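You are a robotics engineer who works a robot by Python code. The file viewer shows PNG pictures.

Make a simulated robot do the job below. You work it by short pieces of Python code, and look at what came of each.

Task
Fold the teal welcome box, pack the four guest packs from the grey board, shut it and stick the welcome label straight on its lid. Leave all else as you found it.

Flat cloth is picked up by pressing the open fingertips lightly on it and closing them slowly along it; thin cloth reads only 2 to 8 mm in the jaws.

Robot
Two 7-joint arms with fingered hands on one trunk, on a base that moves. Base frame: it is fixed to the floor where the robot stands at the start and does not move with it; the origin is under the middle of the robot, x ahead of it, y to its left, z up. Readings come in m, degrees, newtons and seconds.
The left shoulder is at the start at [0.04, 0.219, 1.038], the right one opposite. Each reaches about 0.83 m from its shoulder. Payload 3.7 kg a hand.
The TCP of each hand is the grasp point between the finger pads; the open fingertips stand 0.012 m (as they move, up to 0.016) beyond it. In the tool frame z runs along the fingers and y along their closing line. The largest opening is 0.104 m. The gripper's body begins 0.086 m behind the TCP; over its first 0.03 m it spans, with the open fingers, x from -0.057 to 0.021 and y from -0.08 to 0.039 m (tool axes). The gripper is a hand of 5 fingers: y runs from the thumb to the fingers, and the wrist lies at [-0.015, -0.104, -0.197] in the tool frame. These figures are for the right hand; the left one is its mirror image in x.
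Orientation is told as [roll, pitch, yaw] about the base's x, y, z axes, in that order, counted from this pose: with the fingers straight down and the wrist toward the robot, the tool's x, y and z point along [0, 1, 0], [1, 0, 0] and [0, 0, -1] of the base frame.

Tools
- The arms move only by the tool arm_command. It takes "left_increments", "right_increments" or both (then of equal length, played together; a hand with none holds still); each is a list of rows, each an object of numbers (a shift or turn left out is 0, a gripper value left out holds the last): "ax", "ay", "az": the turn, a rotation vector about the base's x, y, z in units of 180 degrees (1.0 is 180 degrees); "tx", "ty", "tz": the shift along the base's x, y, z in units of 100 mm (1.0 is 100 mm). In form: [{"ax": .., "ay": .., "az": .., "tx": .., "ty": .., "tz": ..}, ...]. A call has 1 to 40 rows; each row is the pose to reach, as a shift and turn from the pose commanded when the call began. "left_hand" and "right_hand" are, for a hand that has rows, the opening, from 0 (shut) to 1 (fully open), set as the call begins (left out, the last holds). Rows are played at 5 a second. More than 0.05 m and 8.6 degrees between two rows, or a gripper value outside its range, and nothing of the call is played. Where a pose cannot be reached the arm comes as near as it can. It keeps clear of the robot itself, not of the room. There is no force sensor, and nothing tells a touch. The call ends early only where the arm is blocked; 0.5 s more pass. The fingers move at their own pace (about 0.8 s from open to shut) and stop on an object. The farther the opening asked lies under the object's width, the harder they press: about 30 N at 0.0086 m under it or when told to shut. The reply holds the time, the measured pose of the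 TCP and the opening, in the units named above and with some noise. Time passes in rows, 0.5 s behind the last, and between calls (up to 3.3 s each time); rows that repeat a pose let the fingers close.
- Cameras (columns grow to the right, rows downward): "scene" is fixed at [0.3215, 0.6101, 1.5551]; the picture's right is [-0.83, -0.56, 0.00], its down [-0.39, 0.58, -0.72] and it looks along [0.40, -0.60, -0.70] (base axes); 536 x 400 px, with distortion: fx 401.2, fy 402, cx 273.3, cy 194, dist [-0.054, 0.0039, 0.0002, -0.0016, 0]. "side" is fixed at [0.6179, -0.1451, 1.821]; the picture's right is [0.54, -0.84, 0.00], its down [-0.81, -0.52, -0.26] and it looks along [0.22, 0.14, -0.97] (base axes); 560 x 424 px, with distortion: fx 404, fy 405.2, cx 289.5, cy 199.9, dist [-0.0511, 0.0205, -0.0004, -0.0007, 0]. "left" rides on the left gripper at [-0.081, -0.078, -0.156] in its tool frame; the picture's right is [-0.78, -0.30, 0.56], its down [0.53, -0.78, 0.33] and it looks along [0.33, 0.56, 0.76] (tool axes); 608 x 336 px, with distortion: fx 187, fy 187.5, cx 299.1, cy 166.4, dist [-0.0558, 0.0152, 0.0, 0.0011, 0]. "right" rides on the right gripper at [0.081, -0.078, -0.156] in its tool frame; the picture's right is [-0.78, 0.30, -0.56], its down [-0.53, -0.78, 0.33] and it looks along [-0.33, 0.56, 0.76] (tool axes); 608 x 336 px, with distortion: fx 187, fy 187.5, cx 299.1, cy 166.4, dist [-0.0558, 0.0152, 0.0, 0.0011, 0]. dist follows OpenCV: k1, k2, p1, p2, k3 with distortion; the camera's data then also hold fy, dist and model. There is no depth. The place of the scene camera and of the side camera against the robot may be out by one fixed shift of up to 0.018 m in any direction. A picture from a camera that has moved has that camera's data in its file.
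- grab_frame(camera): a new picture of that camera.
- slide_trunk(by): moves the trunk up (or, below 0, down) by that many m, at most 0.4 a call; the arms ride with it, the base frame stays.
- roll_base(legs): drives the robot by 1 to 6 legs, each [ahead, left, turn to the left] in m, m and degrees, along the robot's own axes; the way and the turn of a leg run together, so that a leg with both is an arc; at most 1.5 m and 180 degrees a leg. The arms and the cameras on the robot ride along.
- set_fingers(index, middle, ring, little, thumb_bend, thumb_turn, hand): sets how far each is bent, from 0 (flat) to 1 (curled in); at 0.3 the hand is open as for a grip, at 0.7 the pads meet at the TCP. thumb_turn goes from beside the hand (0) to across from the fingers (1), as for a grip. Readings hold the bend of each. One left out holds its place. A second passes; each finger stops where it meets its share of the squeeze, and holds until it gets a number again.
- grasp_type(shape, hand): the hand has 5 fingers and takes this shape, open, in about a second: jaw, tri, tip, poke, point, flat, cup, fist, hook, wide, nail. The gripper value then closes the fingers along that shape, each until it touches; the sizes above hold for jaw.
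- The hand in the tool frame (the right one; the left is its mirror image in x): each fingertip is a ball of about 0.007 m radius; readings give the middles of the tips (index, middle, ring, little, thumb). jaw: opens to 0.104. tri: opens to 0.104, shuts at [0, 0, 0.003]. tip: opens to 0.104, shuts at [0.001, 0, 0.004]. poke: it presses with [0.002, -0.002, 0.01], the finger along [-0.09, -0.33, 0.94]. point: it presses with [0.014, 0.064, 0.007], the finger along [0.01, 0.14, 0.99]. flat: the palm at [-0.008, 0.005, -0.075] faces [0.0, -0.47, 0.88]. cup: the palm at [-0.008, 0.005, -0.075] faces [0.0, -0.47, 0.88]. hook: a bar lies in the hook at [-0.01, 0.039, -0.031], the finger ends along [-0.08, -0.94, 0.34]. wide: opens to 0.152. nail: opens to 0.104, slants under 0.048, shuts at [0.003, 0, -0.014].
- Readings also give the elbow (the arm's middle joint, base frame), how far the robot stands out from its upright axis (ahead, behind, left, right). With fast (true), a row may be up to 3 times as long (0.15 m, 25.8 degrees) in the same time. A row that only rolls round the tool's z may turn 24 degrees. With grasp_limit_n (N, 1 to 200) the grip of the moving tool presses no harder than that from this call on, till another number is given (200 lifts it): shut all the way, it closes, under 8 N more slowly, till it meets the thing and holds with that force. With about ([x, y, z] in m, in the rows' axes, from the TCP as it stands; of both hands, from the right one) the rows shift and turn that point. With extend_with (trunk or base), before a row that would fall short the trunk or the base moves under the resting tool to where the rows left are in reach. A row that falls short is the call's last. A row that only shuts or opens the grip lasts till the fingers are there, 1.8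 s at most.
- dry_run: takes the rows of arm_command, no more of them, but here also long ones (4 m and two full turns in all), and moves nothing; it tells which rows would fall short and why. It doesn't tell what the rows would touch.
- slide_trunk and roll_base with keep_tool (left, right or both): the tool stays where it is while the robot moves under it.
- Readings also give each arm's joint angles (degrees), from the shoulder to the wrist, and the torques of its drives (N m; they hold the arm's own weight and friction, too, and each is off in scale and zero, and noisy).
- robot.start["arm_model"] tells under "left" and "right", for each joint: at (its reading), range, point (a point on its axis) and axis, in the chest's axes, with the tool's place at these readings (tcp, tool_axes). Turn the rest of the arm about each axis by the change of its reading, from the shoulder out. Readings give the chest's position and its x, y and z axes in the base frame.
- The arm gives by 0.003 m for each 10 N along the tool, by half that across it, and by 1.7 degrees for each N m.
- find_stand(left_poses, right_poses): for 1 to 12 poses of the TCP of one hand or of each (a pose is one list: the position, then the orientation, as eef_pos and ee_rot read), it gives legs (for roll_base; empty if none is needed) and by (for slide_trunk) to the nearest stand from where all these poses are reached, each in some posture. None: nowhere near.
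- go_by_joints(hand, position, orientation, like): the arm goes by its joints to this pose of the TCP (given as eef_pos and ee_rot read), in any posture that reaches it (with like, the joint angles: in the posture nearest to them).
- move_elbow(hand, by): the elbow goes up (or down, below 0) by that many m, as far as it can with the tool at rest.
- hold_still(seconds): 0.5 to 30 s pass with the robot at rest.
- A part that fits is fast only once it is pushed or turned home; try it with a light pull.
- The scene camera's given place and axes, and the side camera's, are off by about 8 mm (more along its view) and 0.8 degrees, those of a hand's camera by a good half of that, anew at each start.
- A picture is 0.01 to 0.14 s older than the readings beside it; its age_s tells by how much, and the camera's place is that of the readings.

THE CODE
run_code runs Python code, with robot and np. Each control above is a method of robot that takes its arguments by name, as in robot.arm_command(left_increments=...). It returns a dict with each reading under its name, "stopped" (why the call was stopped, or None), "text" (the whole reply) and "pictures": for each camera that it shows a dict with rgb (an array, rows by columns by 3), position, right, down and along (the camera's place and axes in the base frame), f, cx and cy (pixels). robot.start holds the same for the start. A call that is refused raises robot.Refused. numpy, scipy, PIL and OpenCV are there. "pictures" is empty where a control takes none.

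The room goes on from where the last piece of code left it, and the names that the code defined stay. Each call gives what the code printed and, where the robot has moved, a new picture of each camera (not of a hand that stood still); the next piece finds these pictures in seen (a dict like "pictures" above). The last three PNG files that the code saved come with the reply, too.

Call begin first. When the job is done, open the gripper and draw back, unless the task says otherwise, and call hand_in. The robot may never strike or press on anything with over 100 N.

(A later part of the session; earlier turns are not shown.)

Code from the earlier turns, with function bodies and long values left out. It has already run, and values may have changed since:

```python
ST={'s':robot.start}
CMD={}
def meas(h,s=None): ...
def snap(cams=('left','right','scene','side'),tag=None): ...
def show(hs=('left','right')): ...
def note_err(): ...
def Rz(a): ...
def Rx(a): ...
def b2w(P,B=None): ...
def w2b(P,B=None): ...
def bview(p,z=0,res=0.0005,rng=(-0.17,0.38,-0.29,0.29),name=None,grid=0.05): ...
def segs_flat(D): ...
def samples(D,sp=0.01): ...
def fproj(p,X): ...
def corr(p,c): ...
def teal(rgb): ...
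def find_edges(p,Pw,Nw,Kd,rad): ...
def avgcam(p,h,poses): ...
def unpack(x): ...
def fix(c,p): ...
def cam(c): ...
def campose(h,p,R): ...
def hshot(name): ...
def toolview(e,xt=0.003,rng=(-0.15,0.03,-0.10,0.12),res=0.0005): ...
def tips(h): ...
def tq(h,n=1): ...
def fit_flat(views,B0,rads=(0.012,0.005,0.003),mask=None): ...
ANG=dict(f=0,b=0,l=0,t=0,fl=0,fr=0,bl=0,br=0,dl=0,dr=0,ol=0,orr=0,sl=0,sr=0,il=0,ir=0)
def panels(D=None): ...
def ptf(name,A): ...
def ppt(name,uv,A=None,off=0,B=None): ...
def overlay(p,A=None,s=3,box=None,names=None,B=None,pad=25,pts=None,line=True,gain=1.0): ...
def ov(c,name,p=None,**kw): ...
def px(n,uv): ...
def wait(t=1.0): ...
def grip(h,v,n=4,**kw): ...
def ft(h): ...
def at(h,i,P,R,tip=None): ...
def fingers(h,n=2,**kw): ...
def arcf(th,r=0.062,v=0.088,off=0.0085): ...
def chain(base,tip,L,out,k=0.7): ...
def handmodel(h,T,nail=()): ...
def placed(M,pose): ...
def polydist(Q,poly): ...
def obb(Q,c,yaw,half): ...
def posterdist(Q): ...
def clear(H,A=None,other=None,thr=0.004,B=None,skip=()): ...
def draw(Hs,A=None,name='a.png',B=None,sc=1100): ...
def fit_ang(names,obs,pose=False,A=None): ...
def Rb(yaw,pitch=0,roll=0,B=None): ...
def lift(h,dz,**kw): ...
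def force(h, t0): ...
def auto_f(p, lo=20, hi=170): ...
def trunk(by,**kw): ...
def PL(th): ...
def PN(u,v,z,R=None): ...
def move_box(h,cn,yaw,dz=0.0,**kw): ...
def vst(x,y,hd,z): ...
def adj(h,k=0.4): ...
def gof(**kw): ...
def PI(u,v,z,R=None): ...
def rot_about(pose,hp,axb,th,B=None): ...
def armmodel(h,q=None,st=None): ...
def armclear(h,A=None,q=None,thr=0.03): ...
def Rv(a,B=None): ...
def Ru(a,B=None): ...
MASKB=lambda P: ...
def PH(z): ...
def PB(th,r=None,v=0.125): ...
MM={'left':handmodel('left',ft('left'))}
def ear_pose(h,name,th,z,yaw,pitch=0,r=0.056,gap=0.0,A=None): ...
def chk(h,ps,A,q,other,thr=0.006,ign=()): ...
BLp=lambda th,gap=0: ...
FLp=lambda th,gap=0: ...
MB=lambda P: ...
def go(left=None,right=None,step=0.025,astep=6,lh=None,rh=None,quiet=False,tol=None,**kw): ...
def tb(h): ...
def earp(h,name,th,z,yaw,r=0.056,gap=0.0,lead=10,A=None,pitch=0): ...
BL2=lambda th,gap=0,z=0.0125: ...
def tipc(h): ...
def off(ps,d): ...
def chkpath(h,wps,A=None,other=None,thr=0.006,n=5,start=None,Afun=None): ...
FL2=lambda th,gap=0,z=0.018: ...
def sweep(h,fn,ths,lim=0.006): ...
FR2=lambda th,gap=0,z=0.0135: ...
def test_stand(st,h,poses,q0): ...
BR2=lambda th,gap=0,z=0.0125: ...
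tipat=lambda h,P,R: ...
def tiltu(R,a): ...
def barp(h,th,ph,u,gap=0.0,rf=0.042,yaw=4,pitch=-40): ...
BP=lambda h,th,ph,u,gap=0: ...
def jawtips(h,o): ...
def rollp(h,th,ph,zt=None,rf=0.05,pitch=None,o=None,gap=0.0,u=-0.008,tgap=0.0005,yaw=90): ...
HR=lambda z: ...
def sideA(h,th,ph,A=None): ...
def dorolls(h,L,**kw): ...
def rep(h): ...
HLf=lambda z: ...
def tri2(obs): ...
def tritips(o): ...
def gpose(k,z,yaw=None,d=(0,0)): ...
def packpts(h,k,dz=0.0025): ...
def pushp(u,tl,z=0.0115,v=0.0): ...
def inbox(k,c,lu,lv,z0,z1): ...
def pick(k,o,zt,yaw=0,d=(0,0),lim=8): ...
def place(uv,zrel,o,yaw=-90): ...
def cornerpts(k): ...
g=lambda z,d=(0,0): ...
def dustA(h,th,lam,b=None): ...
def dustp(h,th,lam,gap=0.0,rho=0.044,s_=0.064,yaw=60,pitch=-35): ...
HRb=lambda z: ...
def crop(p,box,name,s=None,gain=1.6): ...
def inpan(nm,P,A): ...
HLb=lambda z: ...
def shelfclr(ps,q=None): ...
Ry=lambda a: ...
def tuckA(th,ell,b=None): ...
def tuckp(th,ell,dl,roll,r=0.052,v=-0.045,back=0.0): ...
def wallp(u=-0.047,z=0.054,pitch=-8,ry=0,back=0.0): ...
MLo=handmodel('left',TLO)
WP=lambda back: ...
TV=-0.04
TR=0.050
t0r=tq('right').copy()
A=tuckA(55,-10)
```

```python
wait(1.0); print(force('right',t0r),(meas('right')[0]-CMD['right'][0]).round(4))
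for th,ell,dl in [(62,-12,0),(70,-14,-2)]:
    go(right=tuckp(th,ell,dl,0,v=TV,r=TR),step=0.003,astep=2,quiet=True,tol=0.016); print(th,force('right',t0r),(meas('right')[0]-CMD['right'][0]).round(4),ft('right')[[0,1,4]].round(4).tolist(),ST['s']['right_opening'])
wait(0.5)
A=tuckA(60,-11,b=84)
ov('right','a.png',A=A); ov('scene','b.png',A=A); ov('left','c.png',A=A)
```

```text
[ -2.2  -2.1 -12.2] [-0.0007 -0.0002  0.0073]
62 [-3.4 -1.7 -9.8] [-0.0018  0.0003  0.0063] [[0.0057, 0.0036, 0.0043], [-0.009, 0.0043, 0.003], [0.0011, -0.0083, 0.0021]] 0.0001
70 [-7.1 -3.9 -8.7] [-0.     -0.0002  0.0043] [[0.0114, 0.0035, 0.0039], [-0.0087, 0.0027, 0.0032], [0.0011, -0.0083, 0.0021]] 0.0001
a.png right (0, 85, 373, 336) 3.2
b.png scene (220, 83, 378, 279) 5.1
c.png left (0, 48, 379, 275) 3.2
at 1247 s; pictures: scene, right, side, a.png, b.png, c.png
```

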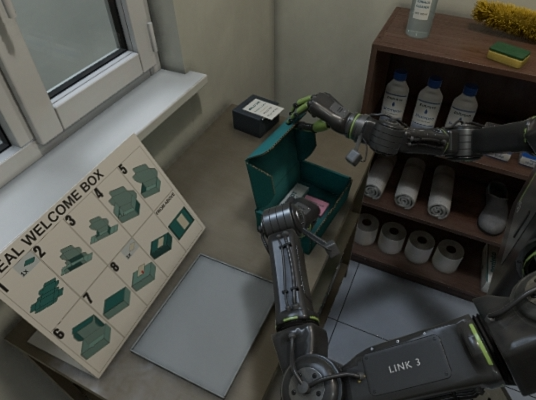

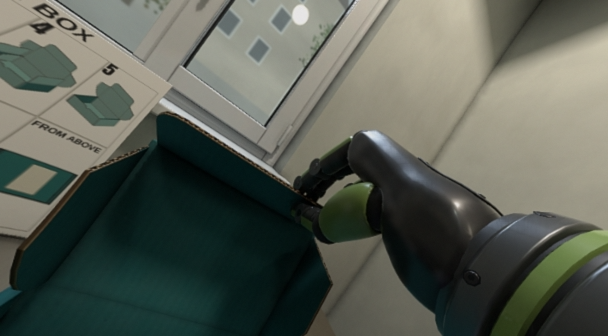

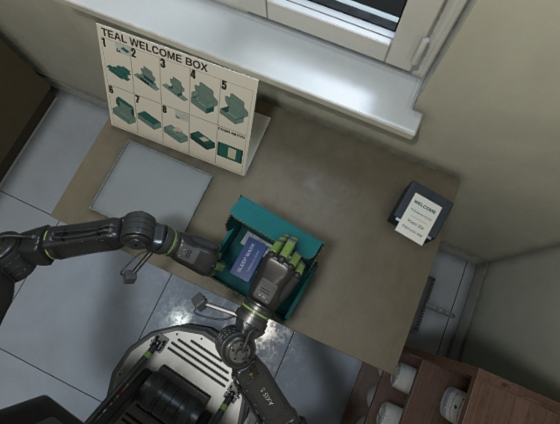

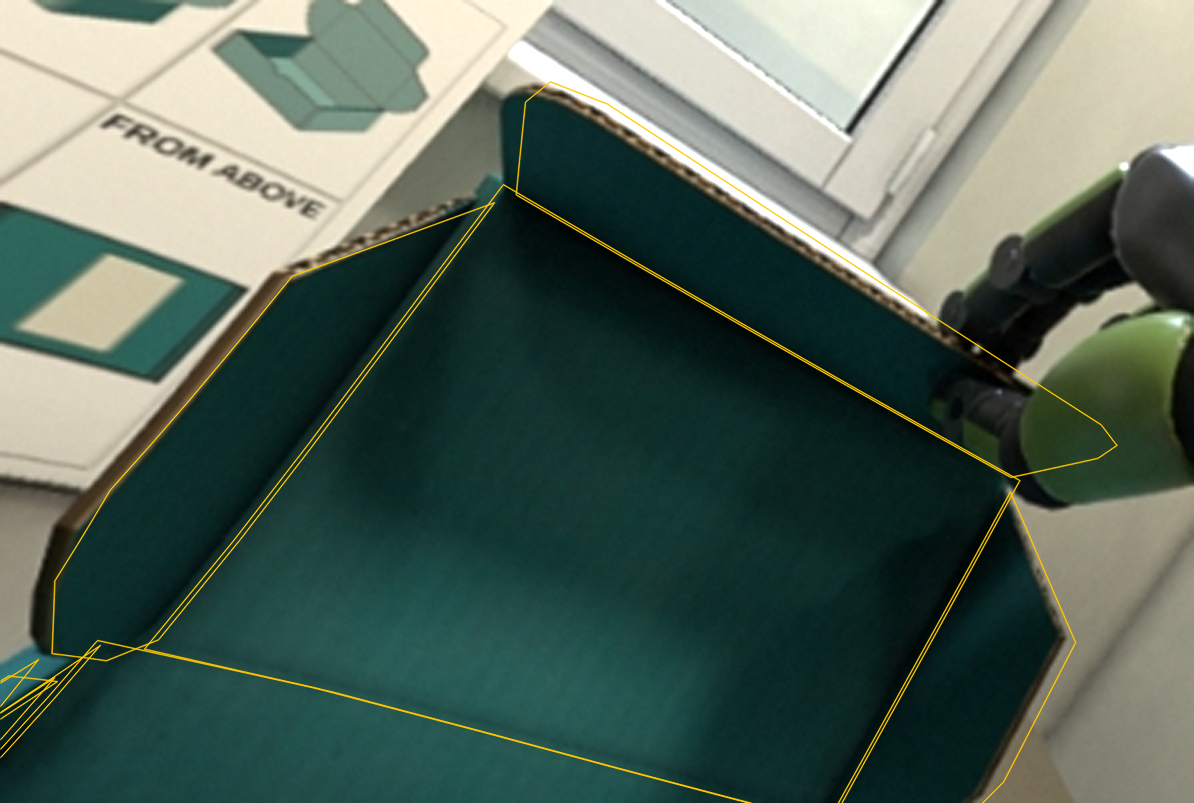

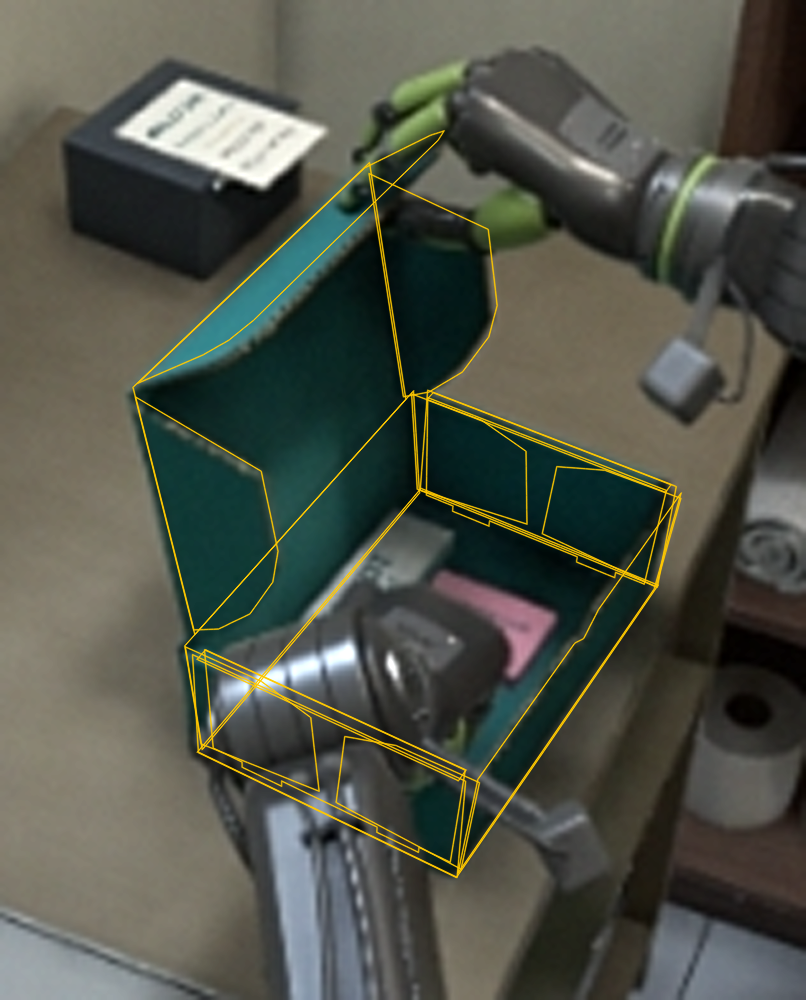

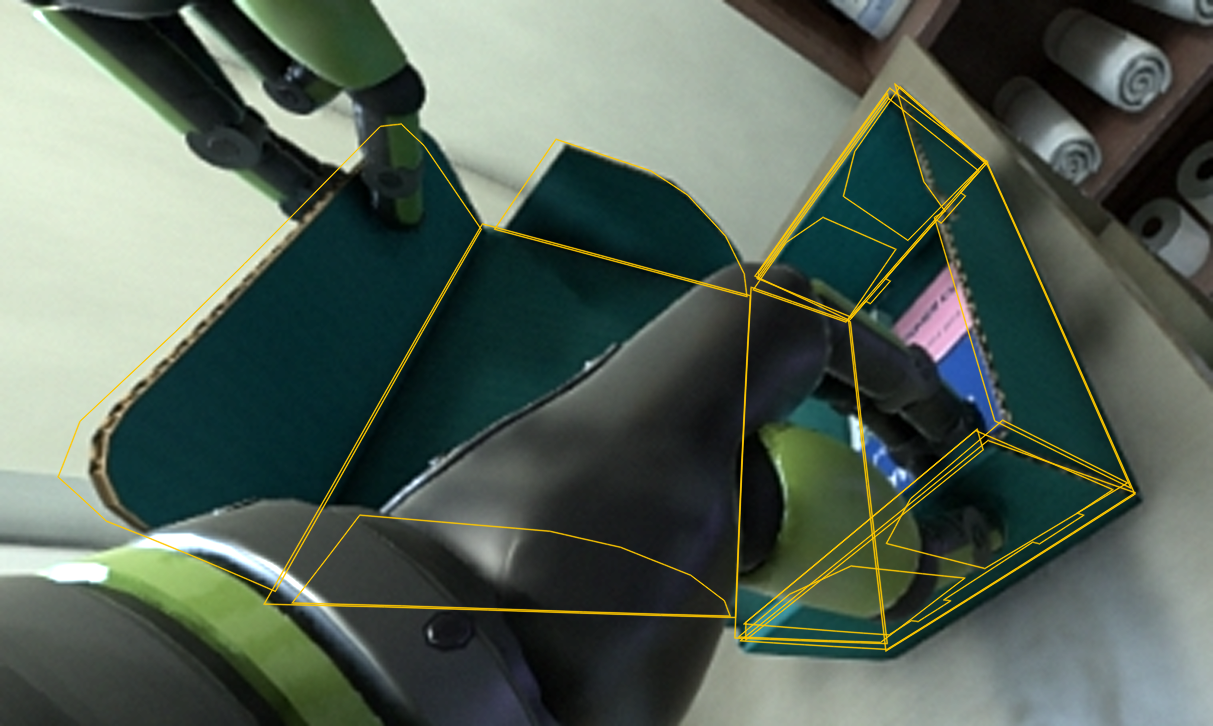

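```python
for th,ell,dl in [(80,-15,-2),(89,-16,-3),(97,-17,-4)]:
    go(right=tuckp(th,ell,dl,0,v=TV,r=TR),step=0.004,astep=3,quiet=True,tol=0.016); print(th,force('right',t0r),(meas('right')[0]-CMD['right'][0]).round(4),ft('right')[[0,1,4]].round(4).tolist(),ST['s']['right_opening'])
wait(0.5)
A=tuckA(95,-16,b=84)
ov('side','a.png',A=A); ov('scene','b.png',A=A); ov('left','c.png',A=A)
```

```text
80 [-11.6  -4.6  -8.1] [ 0.0001 -0.0011  0.0028] [[0.0107, 0.0041, 0.0038], [-0.0084, 0.0042, 0.0032], [0.0011, -0.0083, 0.0021]] 0.0001
89 [-13.9  -6.8  -7.8] [-0.0011 -0.0021  0.0031] [[0.0095, 0.0027, 0.0033], [-0.0082, 0.0028, 0.0024], [0.0008, -0.009, 0.0021]] 0.0001
97 [-13.   -5.1  -8.3] [-0.0005 -0.0004  0.0042] [[0.0095, 0.0027, 0.0033], [-0.0082, 0.0028, 0.0024], [0.0008, -0.009, 0.0021]] 0.0001
a.png side (178, 166, 352, 347) 5.5
b.png scene (216, 88, 378, 279) 5.2
c.png left (53, 48, 379, 276) 3.7
at 1250 s; pictures: scene, right, side, a.png, b.png, c.png
```

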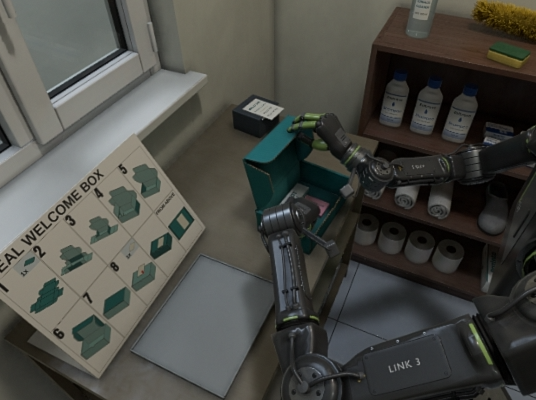

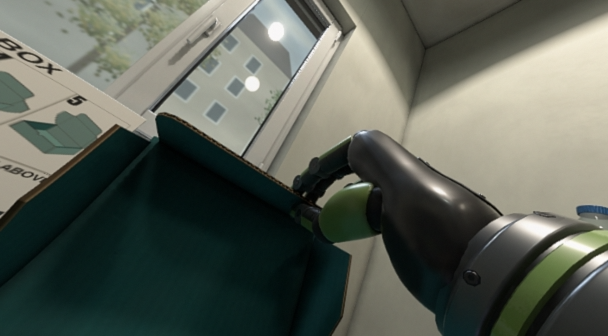

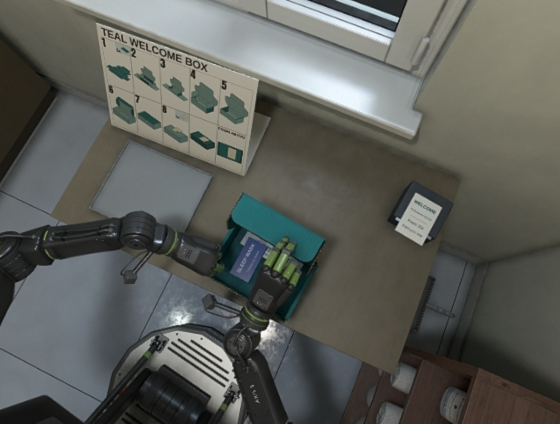

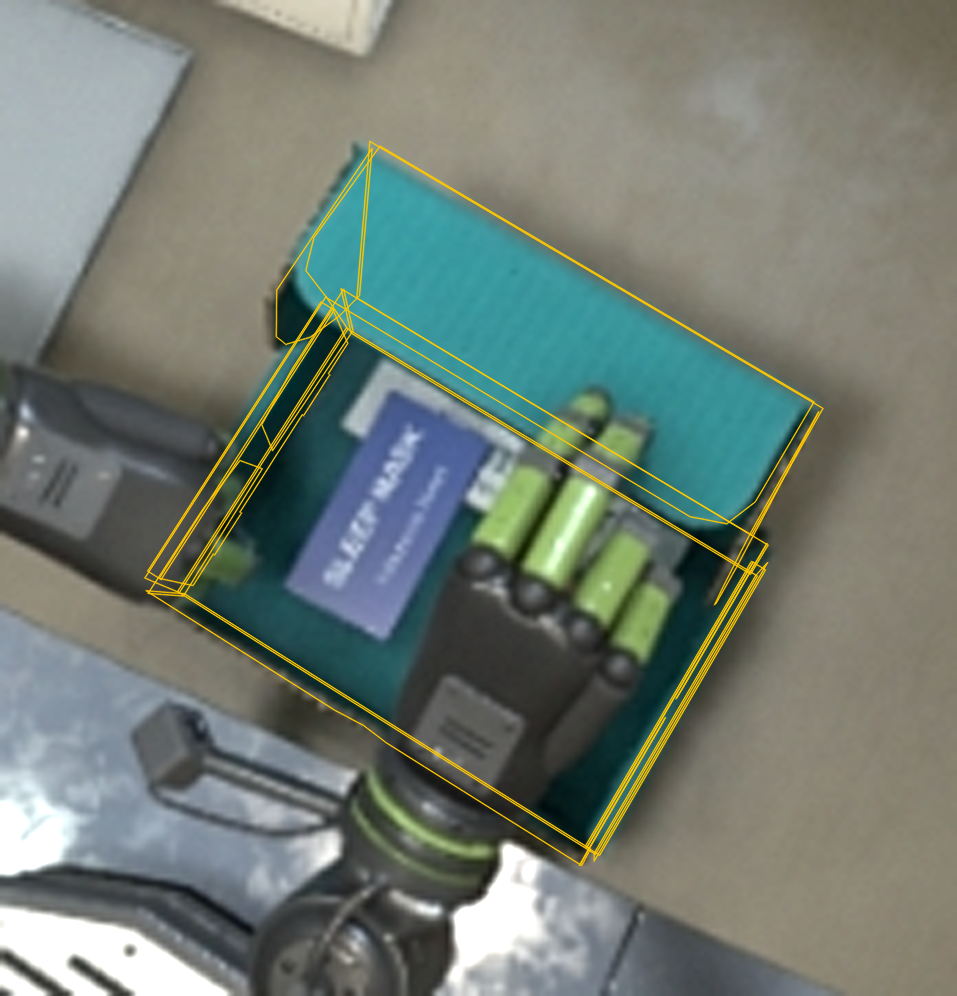

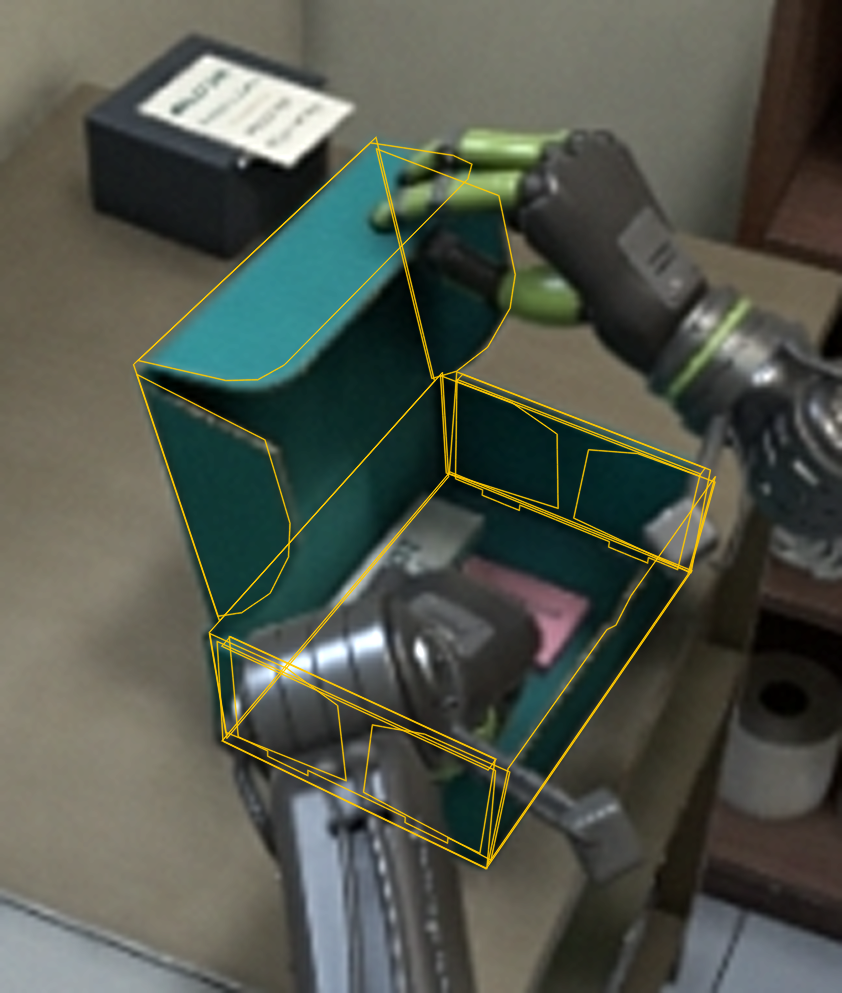

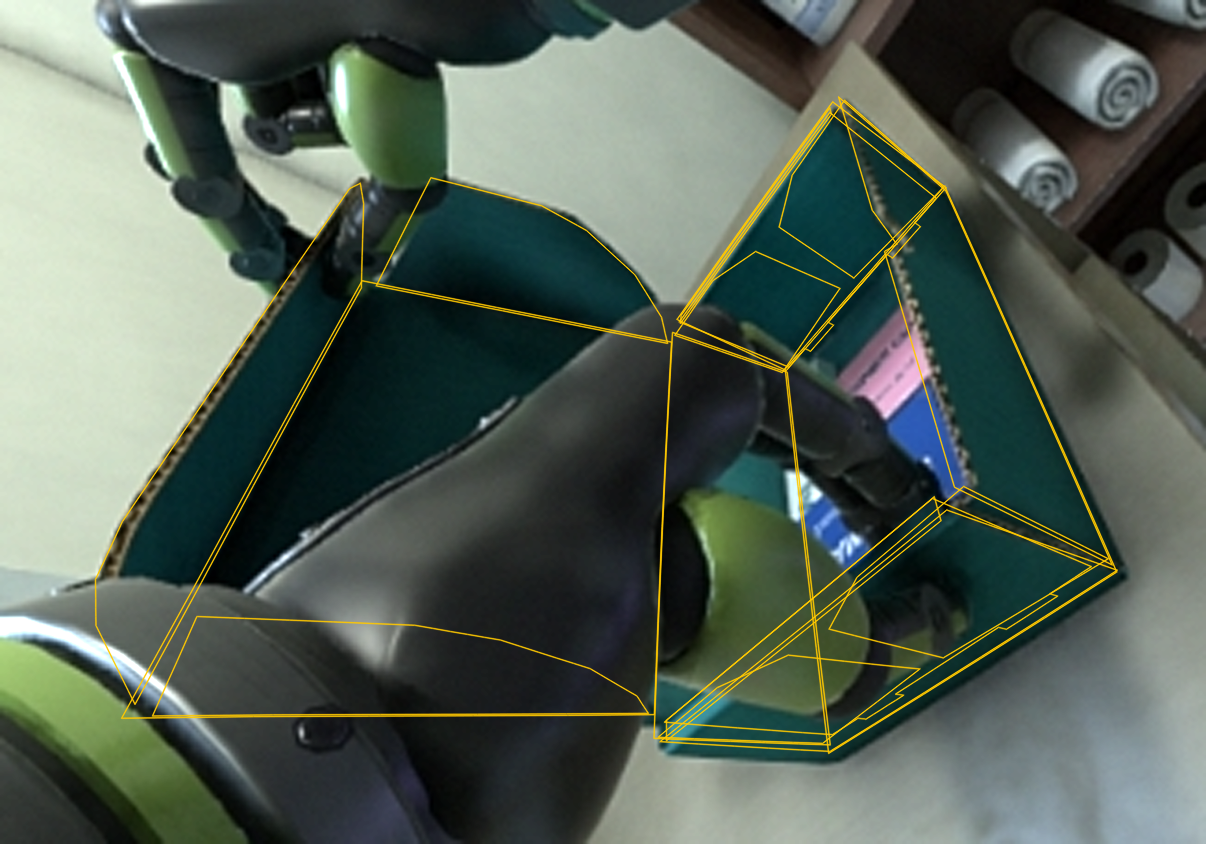

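```python
for th,ell,dl in [(85,-13,-2),(74,-10,0),(66,-8,0)]:
    go(right=tuckp(th,ell,dl,0,v=TV,r=TR),step=0.005,astep=4,quiet=True,tol=0.016); print(th,(meas('right')[0]-CMD['right'][0]).round(4))
grip('right',0.35,n=4,grasp_limit_n=200)
go(right=[tuckp(66,-8,0,0,v=TV,r=TR,back=0.04),tuckp(66,-8,-15,0,v=-0.08,r=TR,back=0.09)],step=0.015)
wait(1.0)
A=tuckA(66,-8)
ov('side','a.png',A=A); ov('scene','b.png',A=A); ov('left','c.png',A=A)
```

```text
85 [-0.0005 -0.0001  0.0008]
74 [ 0.0003 -0.0008 -0.0005]
66 [-0.0014 -0.0008 -0.0006]
right [ 0.6533 -0.1141  1.07  ] [  0.2 -43.1   1.9] err mm [-0.2 -1.3 -1.8] deg [ 0.1 -0.1  0. ] open 0.0371 
   q [46.4, 36.4, -37.6, 134.7, 3.3, -86.4, 50.0] elbow [0.3821, -0.3605, 0.966] gap 0.109
a.png side (178, 174, 346, 347) 5.8
b.png scene (224, 87, 378, 279) 5.2
c.png left (4, 48, 379, 275) 3.2
at 1258 s; pictures: scene, right, side, a.png, b.png, c.png
```

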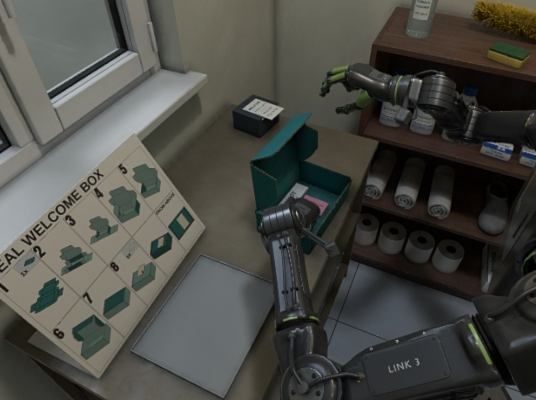

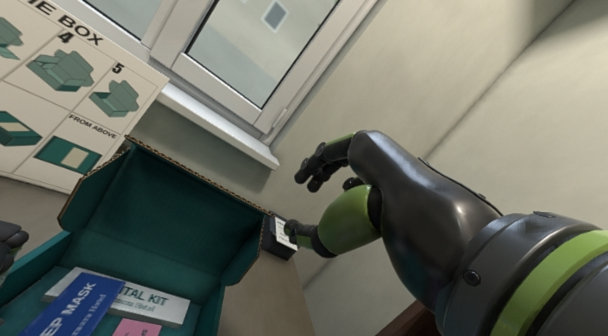

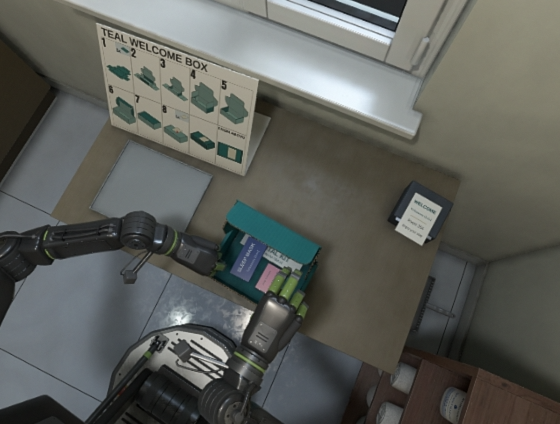

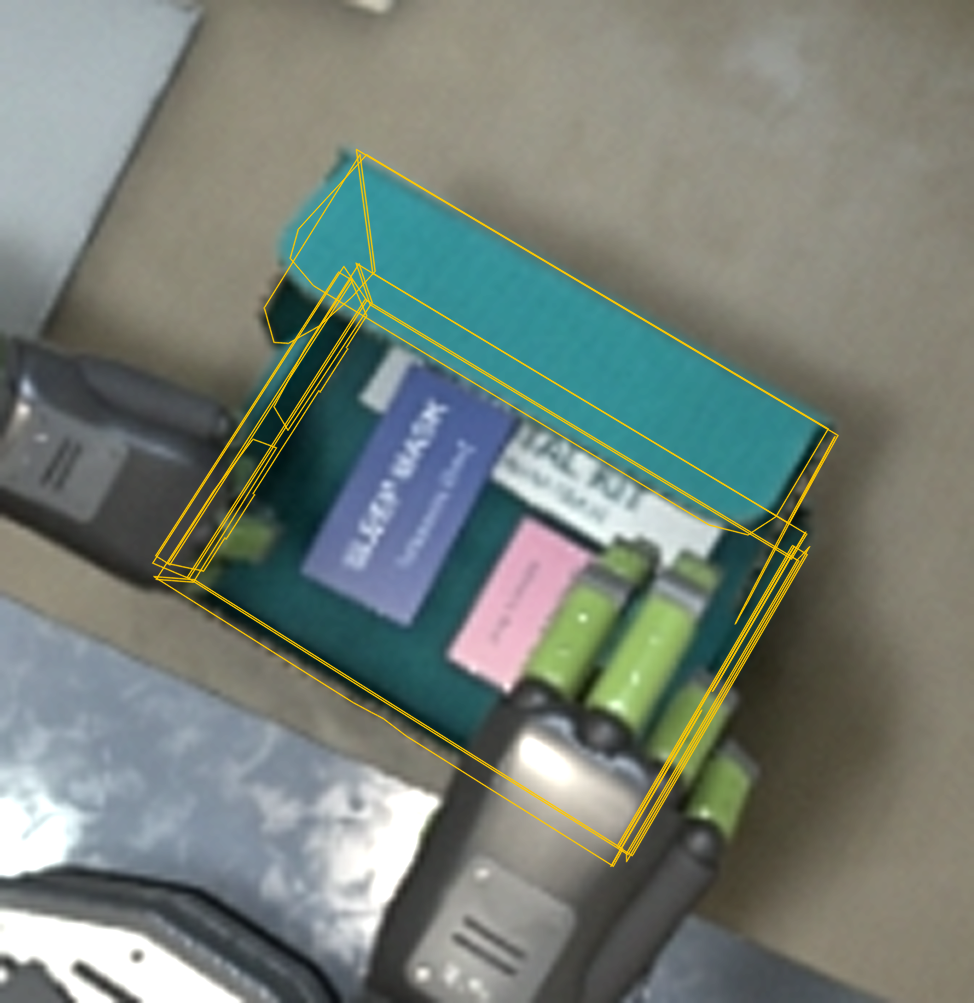

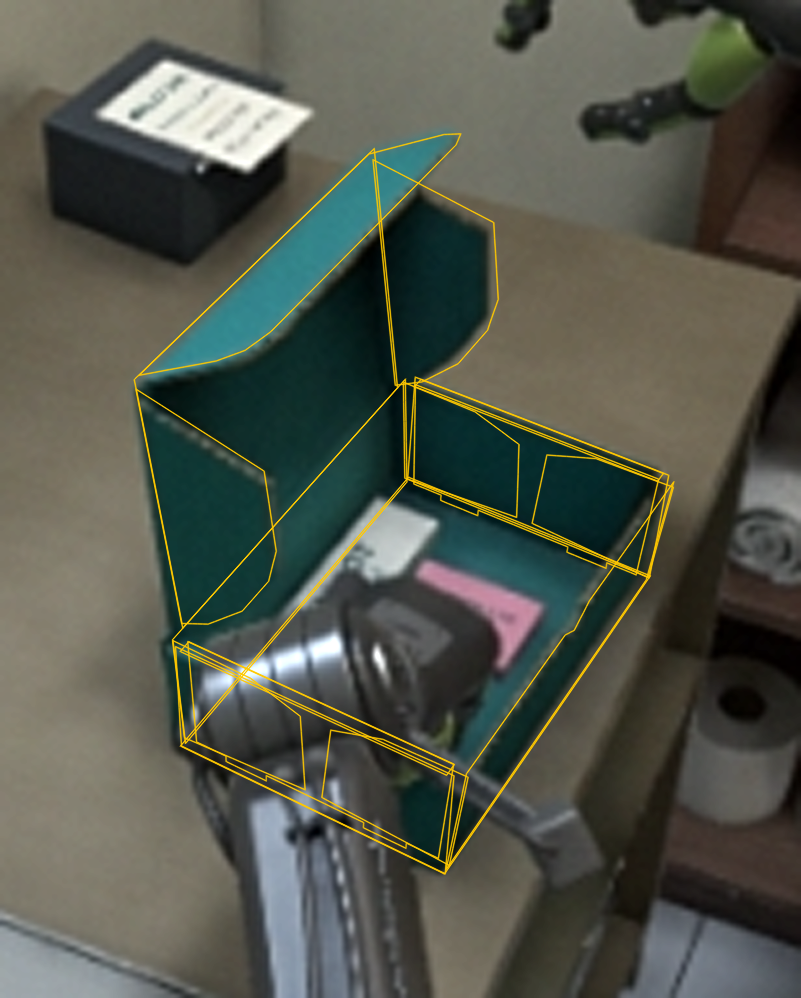

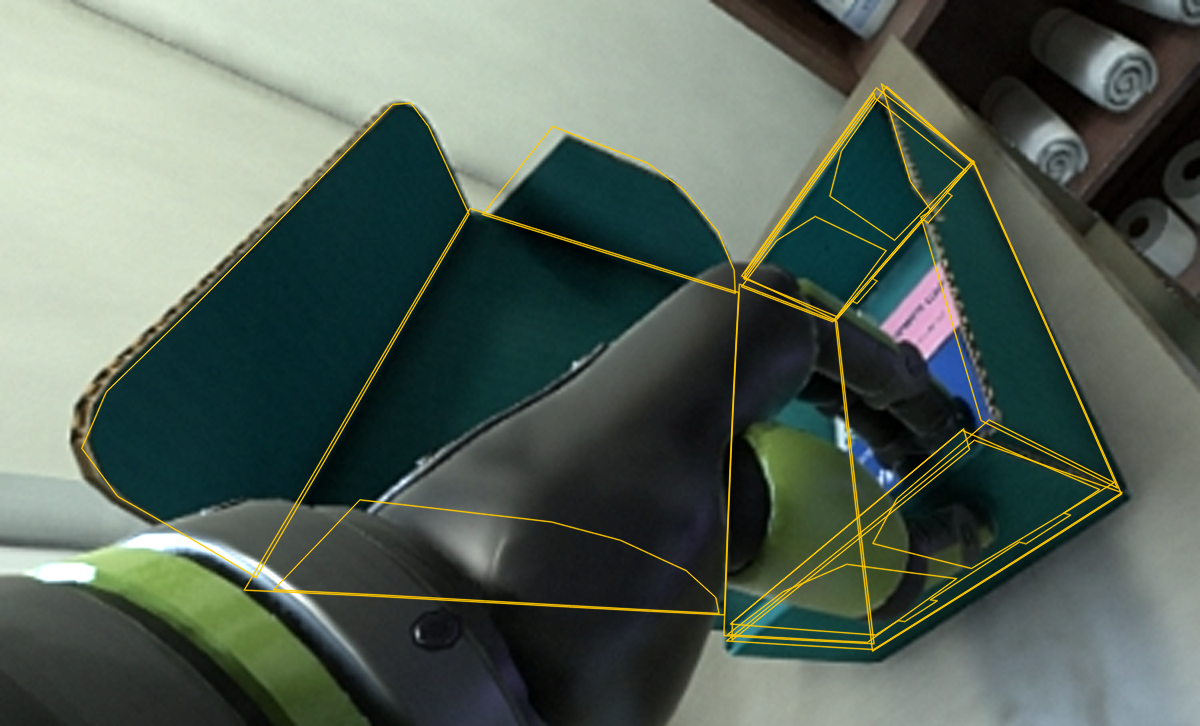

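```python
ANG.update(t=66,l=-4,b=86)
grip('left',0.3,n=4,grasp_limit_n=200); MM['left']=MLo
w9=[WP(0.05),(b2w([-0.05,0.23,0.13]),Rb(-80,-15))]
chkpath('left',w9,thr=0.012)
w10=[(b2w([-0.06,-0.20,0.25]),Rb(15,-30))]
chkpath('right',w10,thr=0.04)
go(left=w9,step=0.02,quiet=True); go(right=w10,quiet=True)
ov('side','a.png',line=False); ov('scene','b.png',line=False); ov('right','c.png',line=False)
```

```text
0 [55, 37, -59, 102, 82, -60, -41] {'idxT:sl': 9.6, 'midT:sl': 10.2, 'idxT:il': 9.4, 'midT:il': 10.1} ik 0.0 
1 [50, 50, -48, 96, 104, -65, -50] {} ik 0.0 
0 [17, 84, -15, 133, 44, -40, 49] {'elbow:shelf': 17.1} ik 0.0 0.002
a.png side (178, 174, 347, 347) 5.8
b.png scene (224, 87, 378, 279) 5.2
c.png right (0, 8, 287, 298) 3.4
at 1264 s; pictures: scene, right, left, side, a.png, b.png, c.png
```

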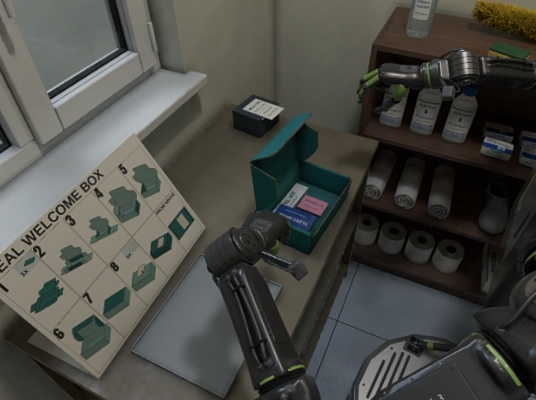

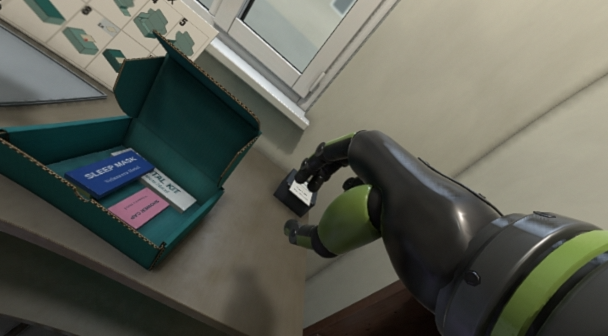

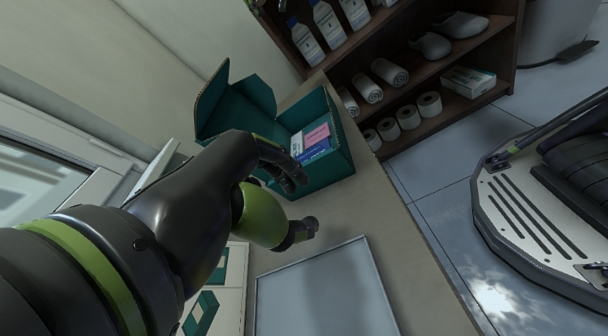

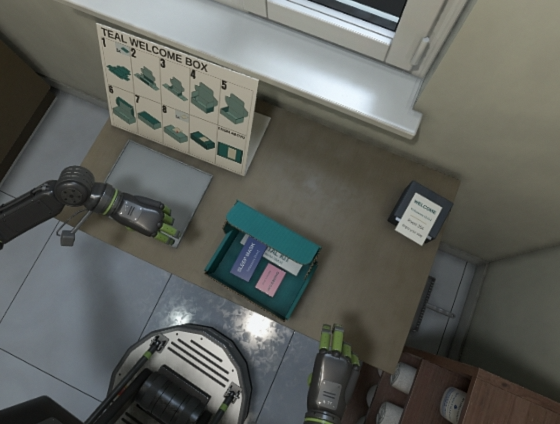

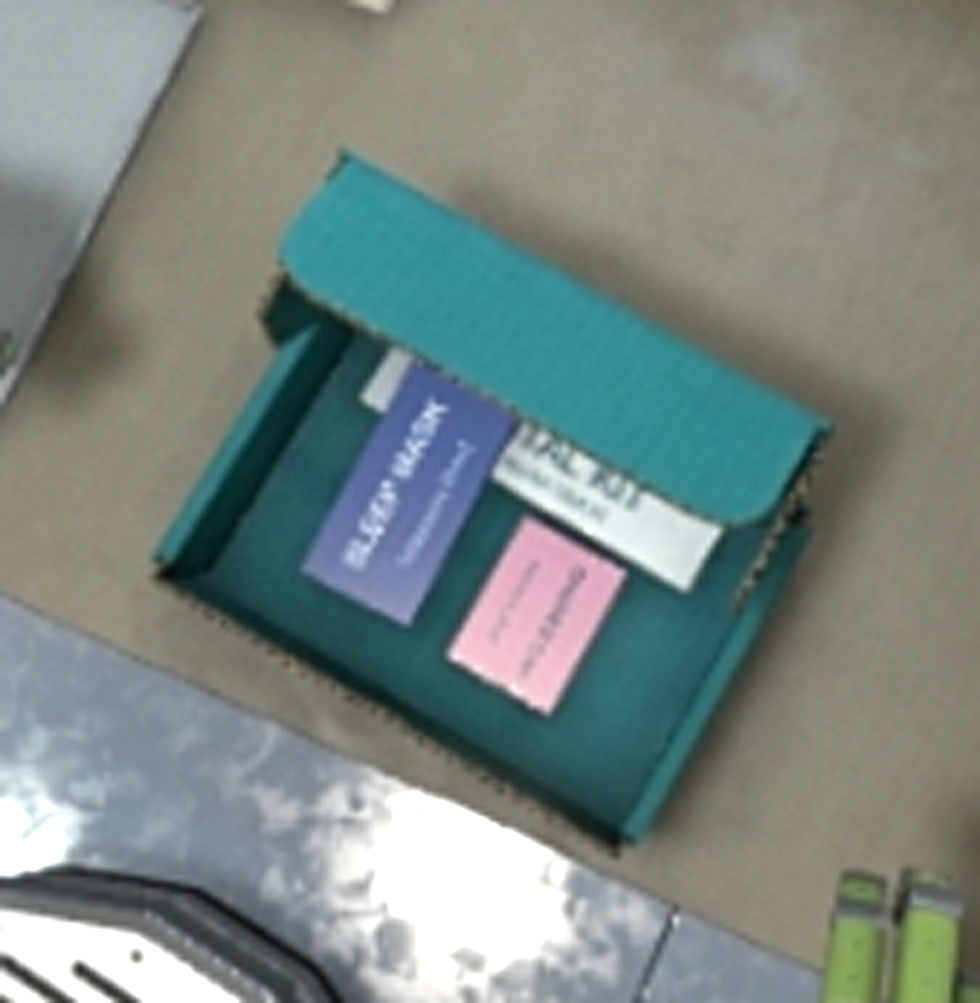

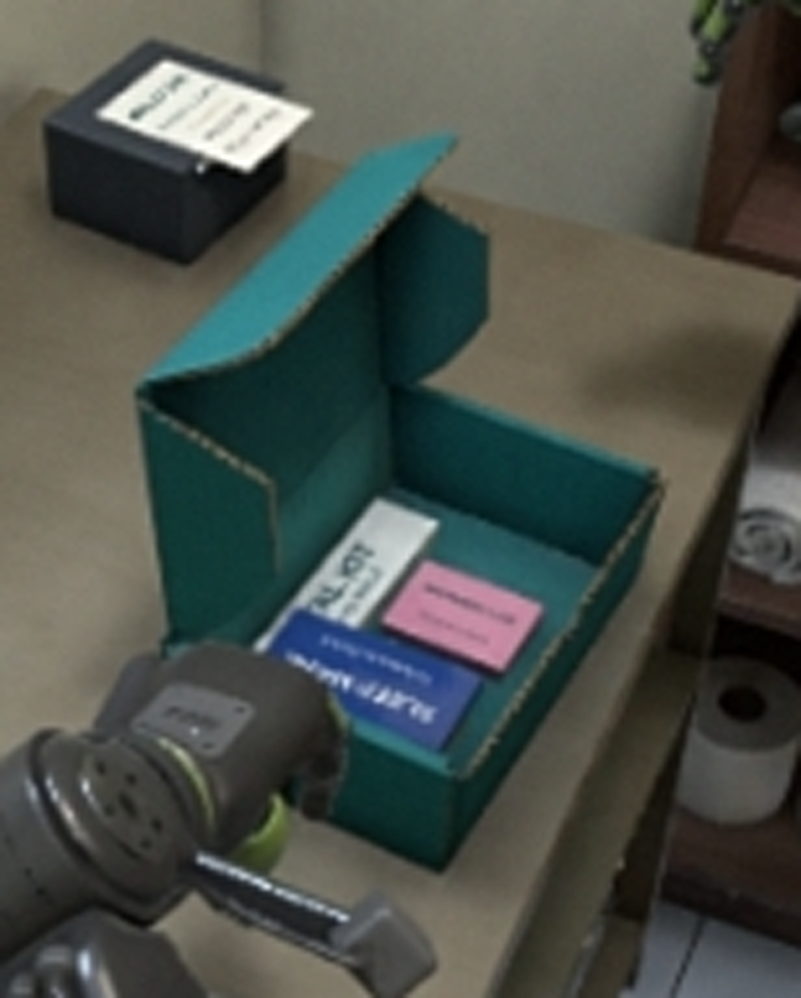

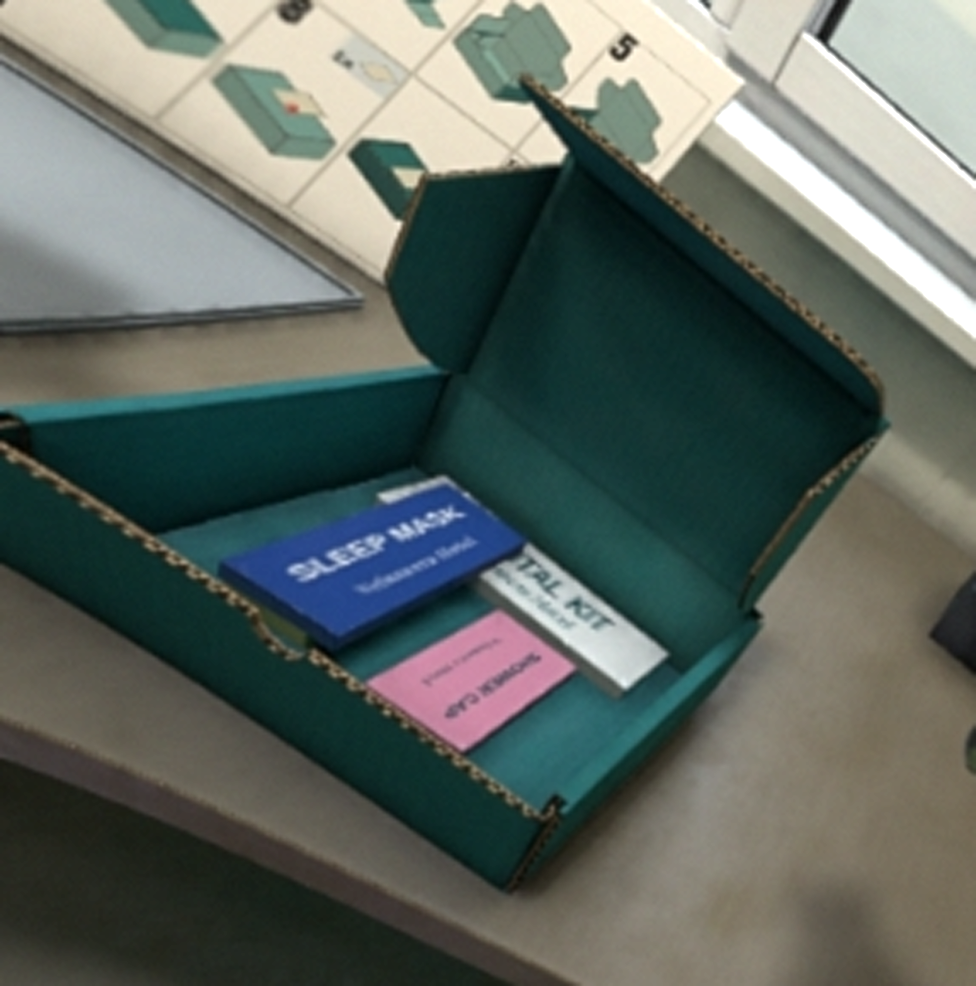

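```python
show(); print(clear(armmodel('right'),thr=0.08), shelfclr(meas('right')))
obs=[(px('a',(343,151)),'l',(0.2878,0.1027)),(px('a',(831,428)),'l',(0.2878,-0.1027)),(px('b',(137,386)),'l',(0.2878,0.1027)),
     (px('a',(156,575)),'f',(-0.1457,0.1112)),(px('a',(617,853)),'f',(-0.1457,-0.1112)),(px('b',(663,484)),'f',(-0.1457,-0.1112)),(px('b',(453,777)),'f',(-0.1457,0.1112)),
     (px('b',(442,868)),'base',(-0.0731,0.1144)),(px('b',(163,640)),'b',(0.1447,0.1112)),(px('a',(806,512)),'b',(0.1447,-0.1112)),(px('a',(640,845)),'sr',(-0.07,-0.1865)),(px('a',(152,556)),'sl',(-0.07,0.1865))]
A,B=fit_ang(['l','b','f'],obs,pose=True)
ov('side','a.png',A=A,B=B); ov('scene','b.png',A=A,B=B); ov('right','c.png',A=A,B=B)
```

```text
left [0.6012 0.1952 0.8946] [  0.1 -14.9 -77.9] err mm [ 0.2 -0.3  0.2] deg [ 0.1 -0.1  0.1] open 0.0303 
   q [51.0, 50.2, -48.6, 95.9, 104.9, -64.5, -50.1] elbow [0.3324, 0.4901, 1.0132] 
right [ 0.6074 -0.2355  1.0147] [  0.3 -30.2  16.7] err mm [ 1.4 -0.9  0.3] deg [ 0.3 -0.1 -0.1] open 0.0371 
   q [13.7, 79.9, -9.3, 132.8, 45.2, -43.3, 44.3] elbow [0.2138, -0.4984, 1.083] gap 0.003
{'elbow:shelf': 11.5} 175
{'l': 0.6, 'b': 84.3, 'f': 87.2} {'c': array([ 0.6615, -0.0305]), 'yaw': 2.9470889904499926, 'z': 0.7644} res [ 0.   0.  -0.3  0.2 -0.3 -0.2 -0.2 -0.6  0.3 -0.1 -0.1 -1.1  1.6 -0.8 -0.1  1.3 -0.2  0.1  0.4  0.4 -0.7 -0.2  0.4 -0.6]
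a.png side (178, 174, 345, 345) 5.8
b.png scene (224, 88, 375, 279) 5.2
c.png right (0, 7, 286, 295) 3.5
at 1264 s; pictures: a.png, b.png, c.png
```

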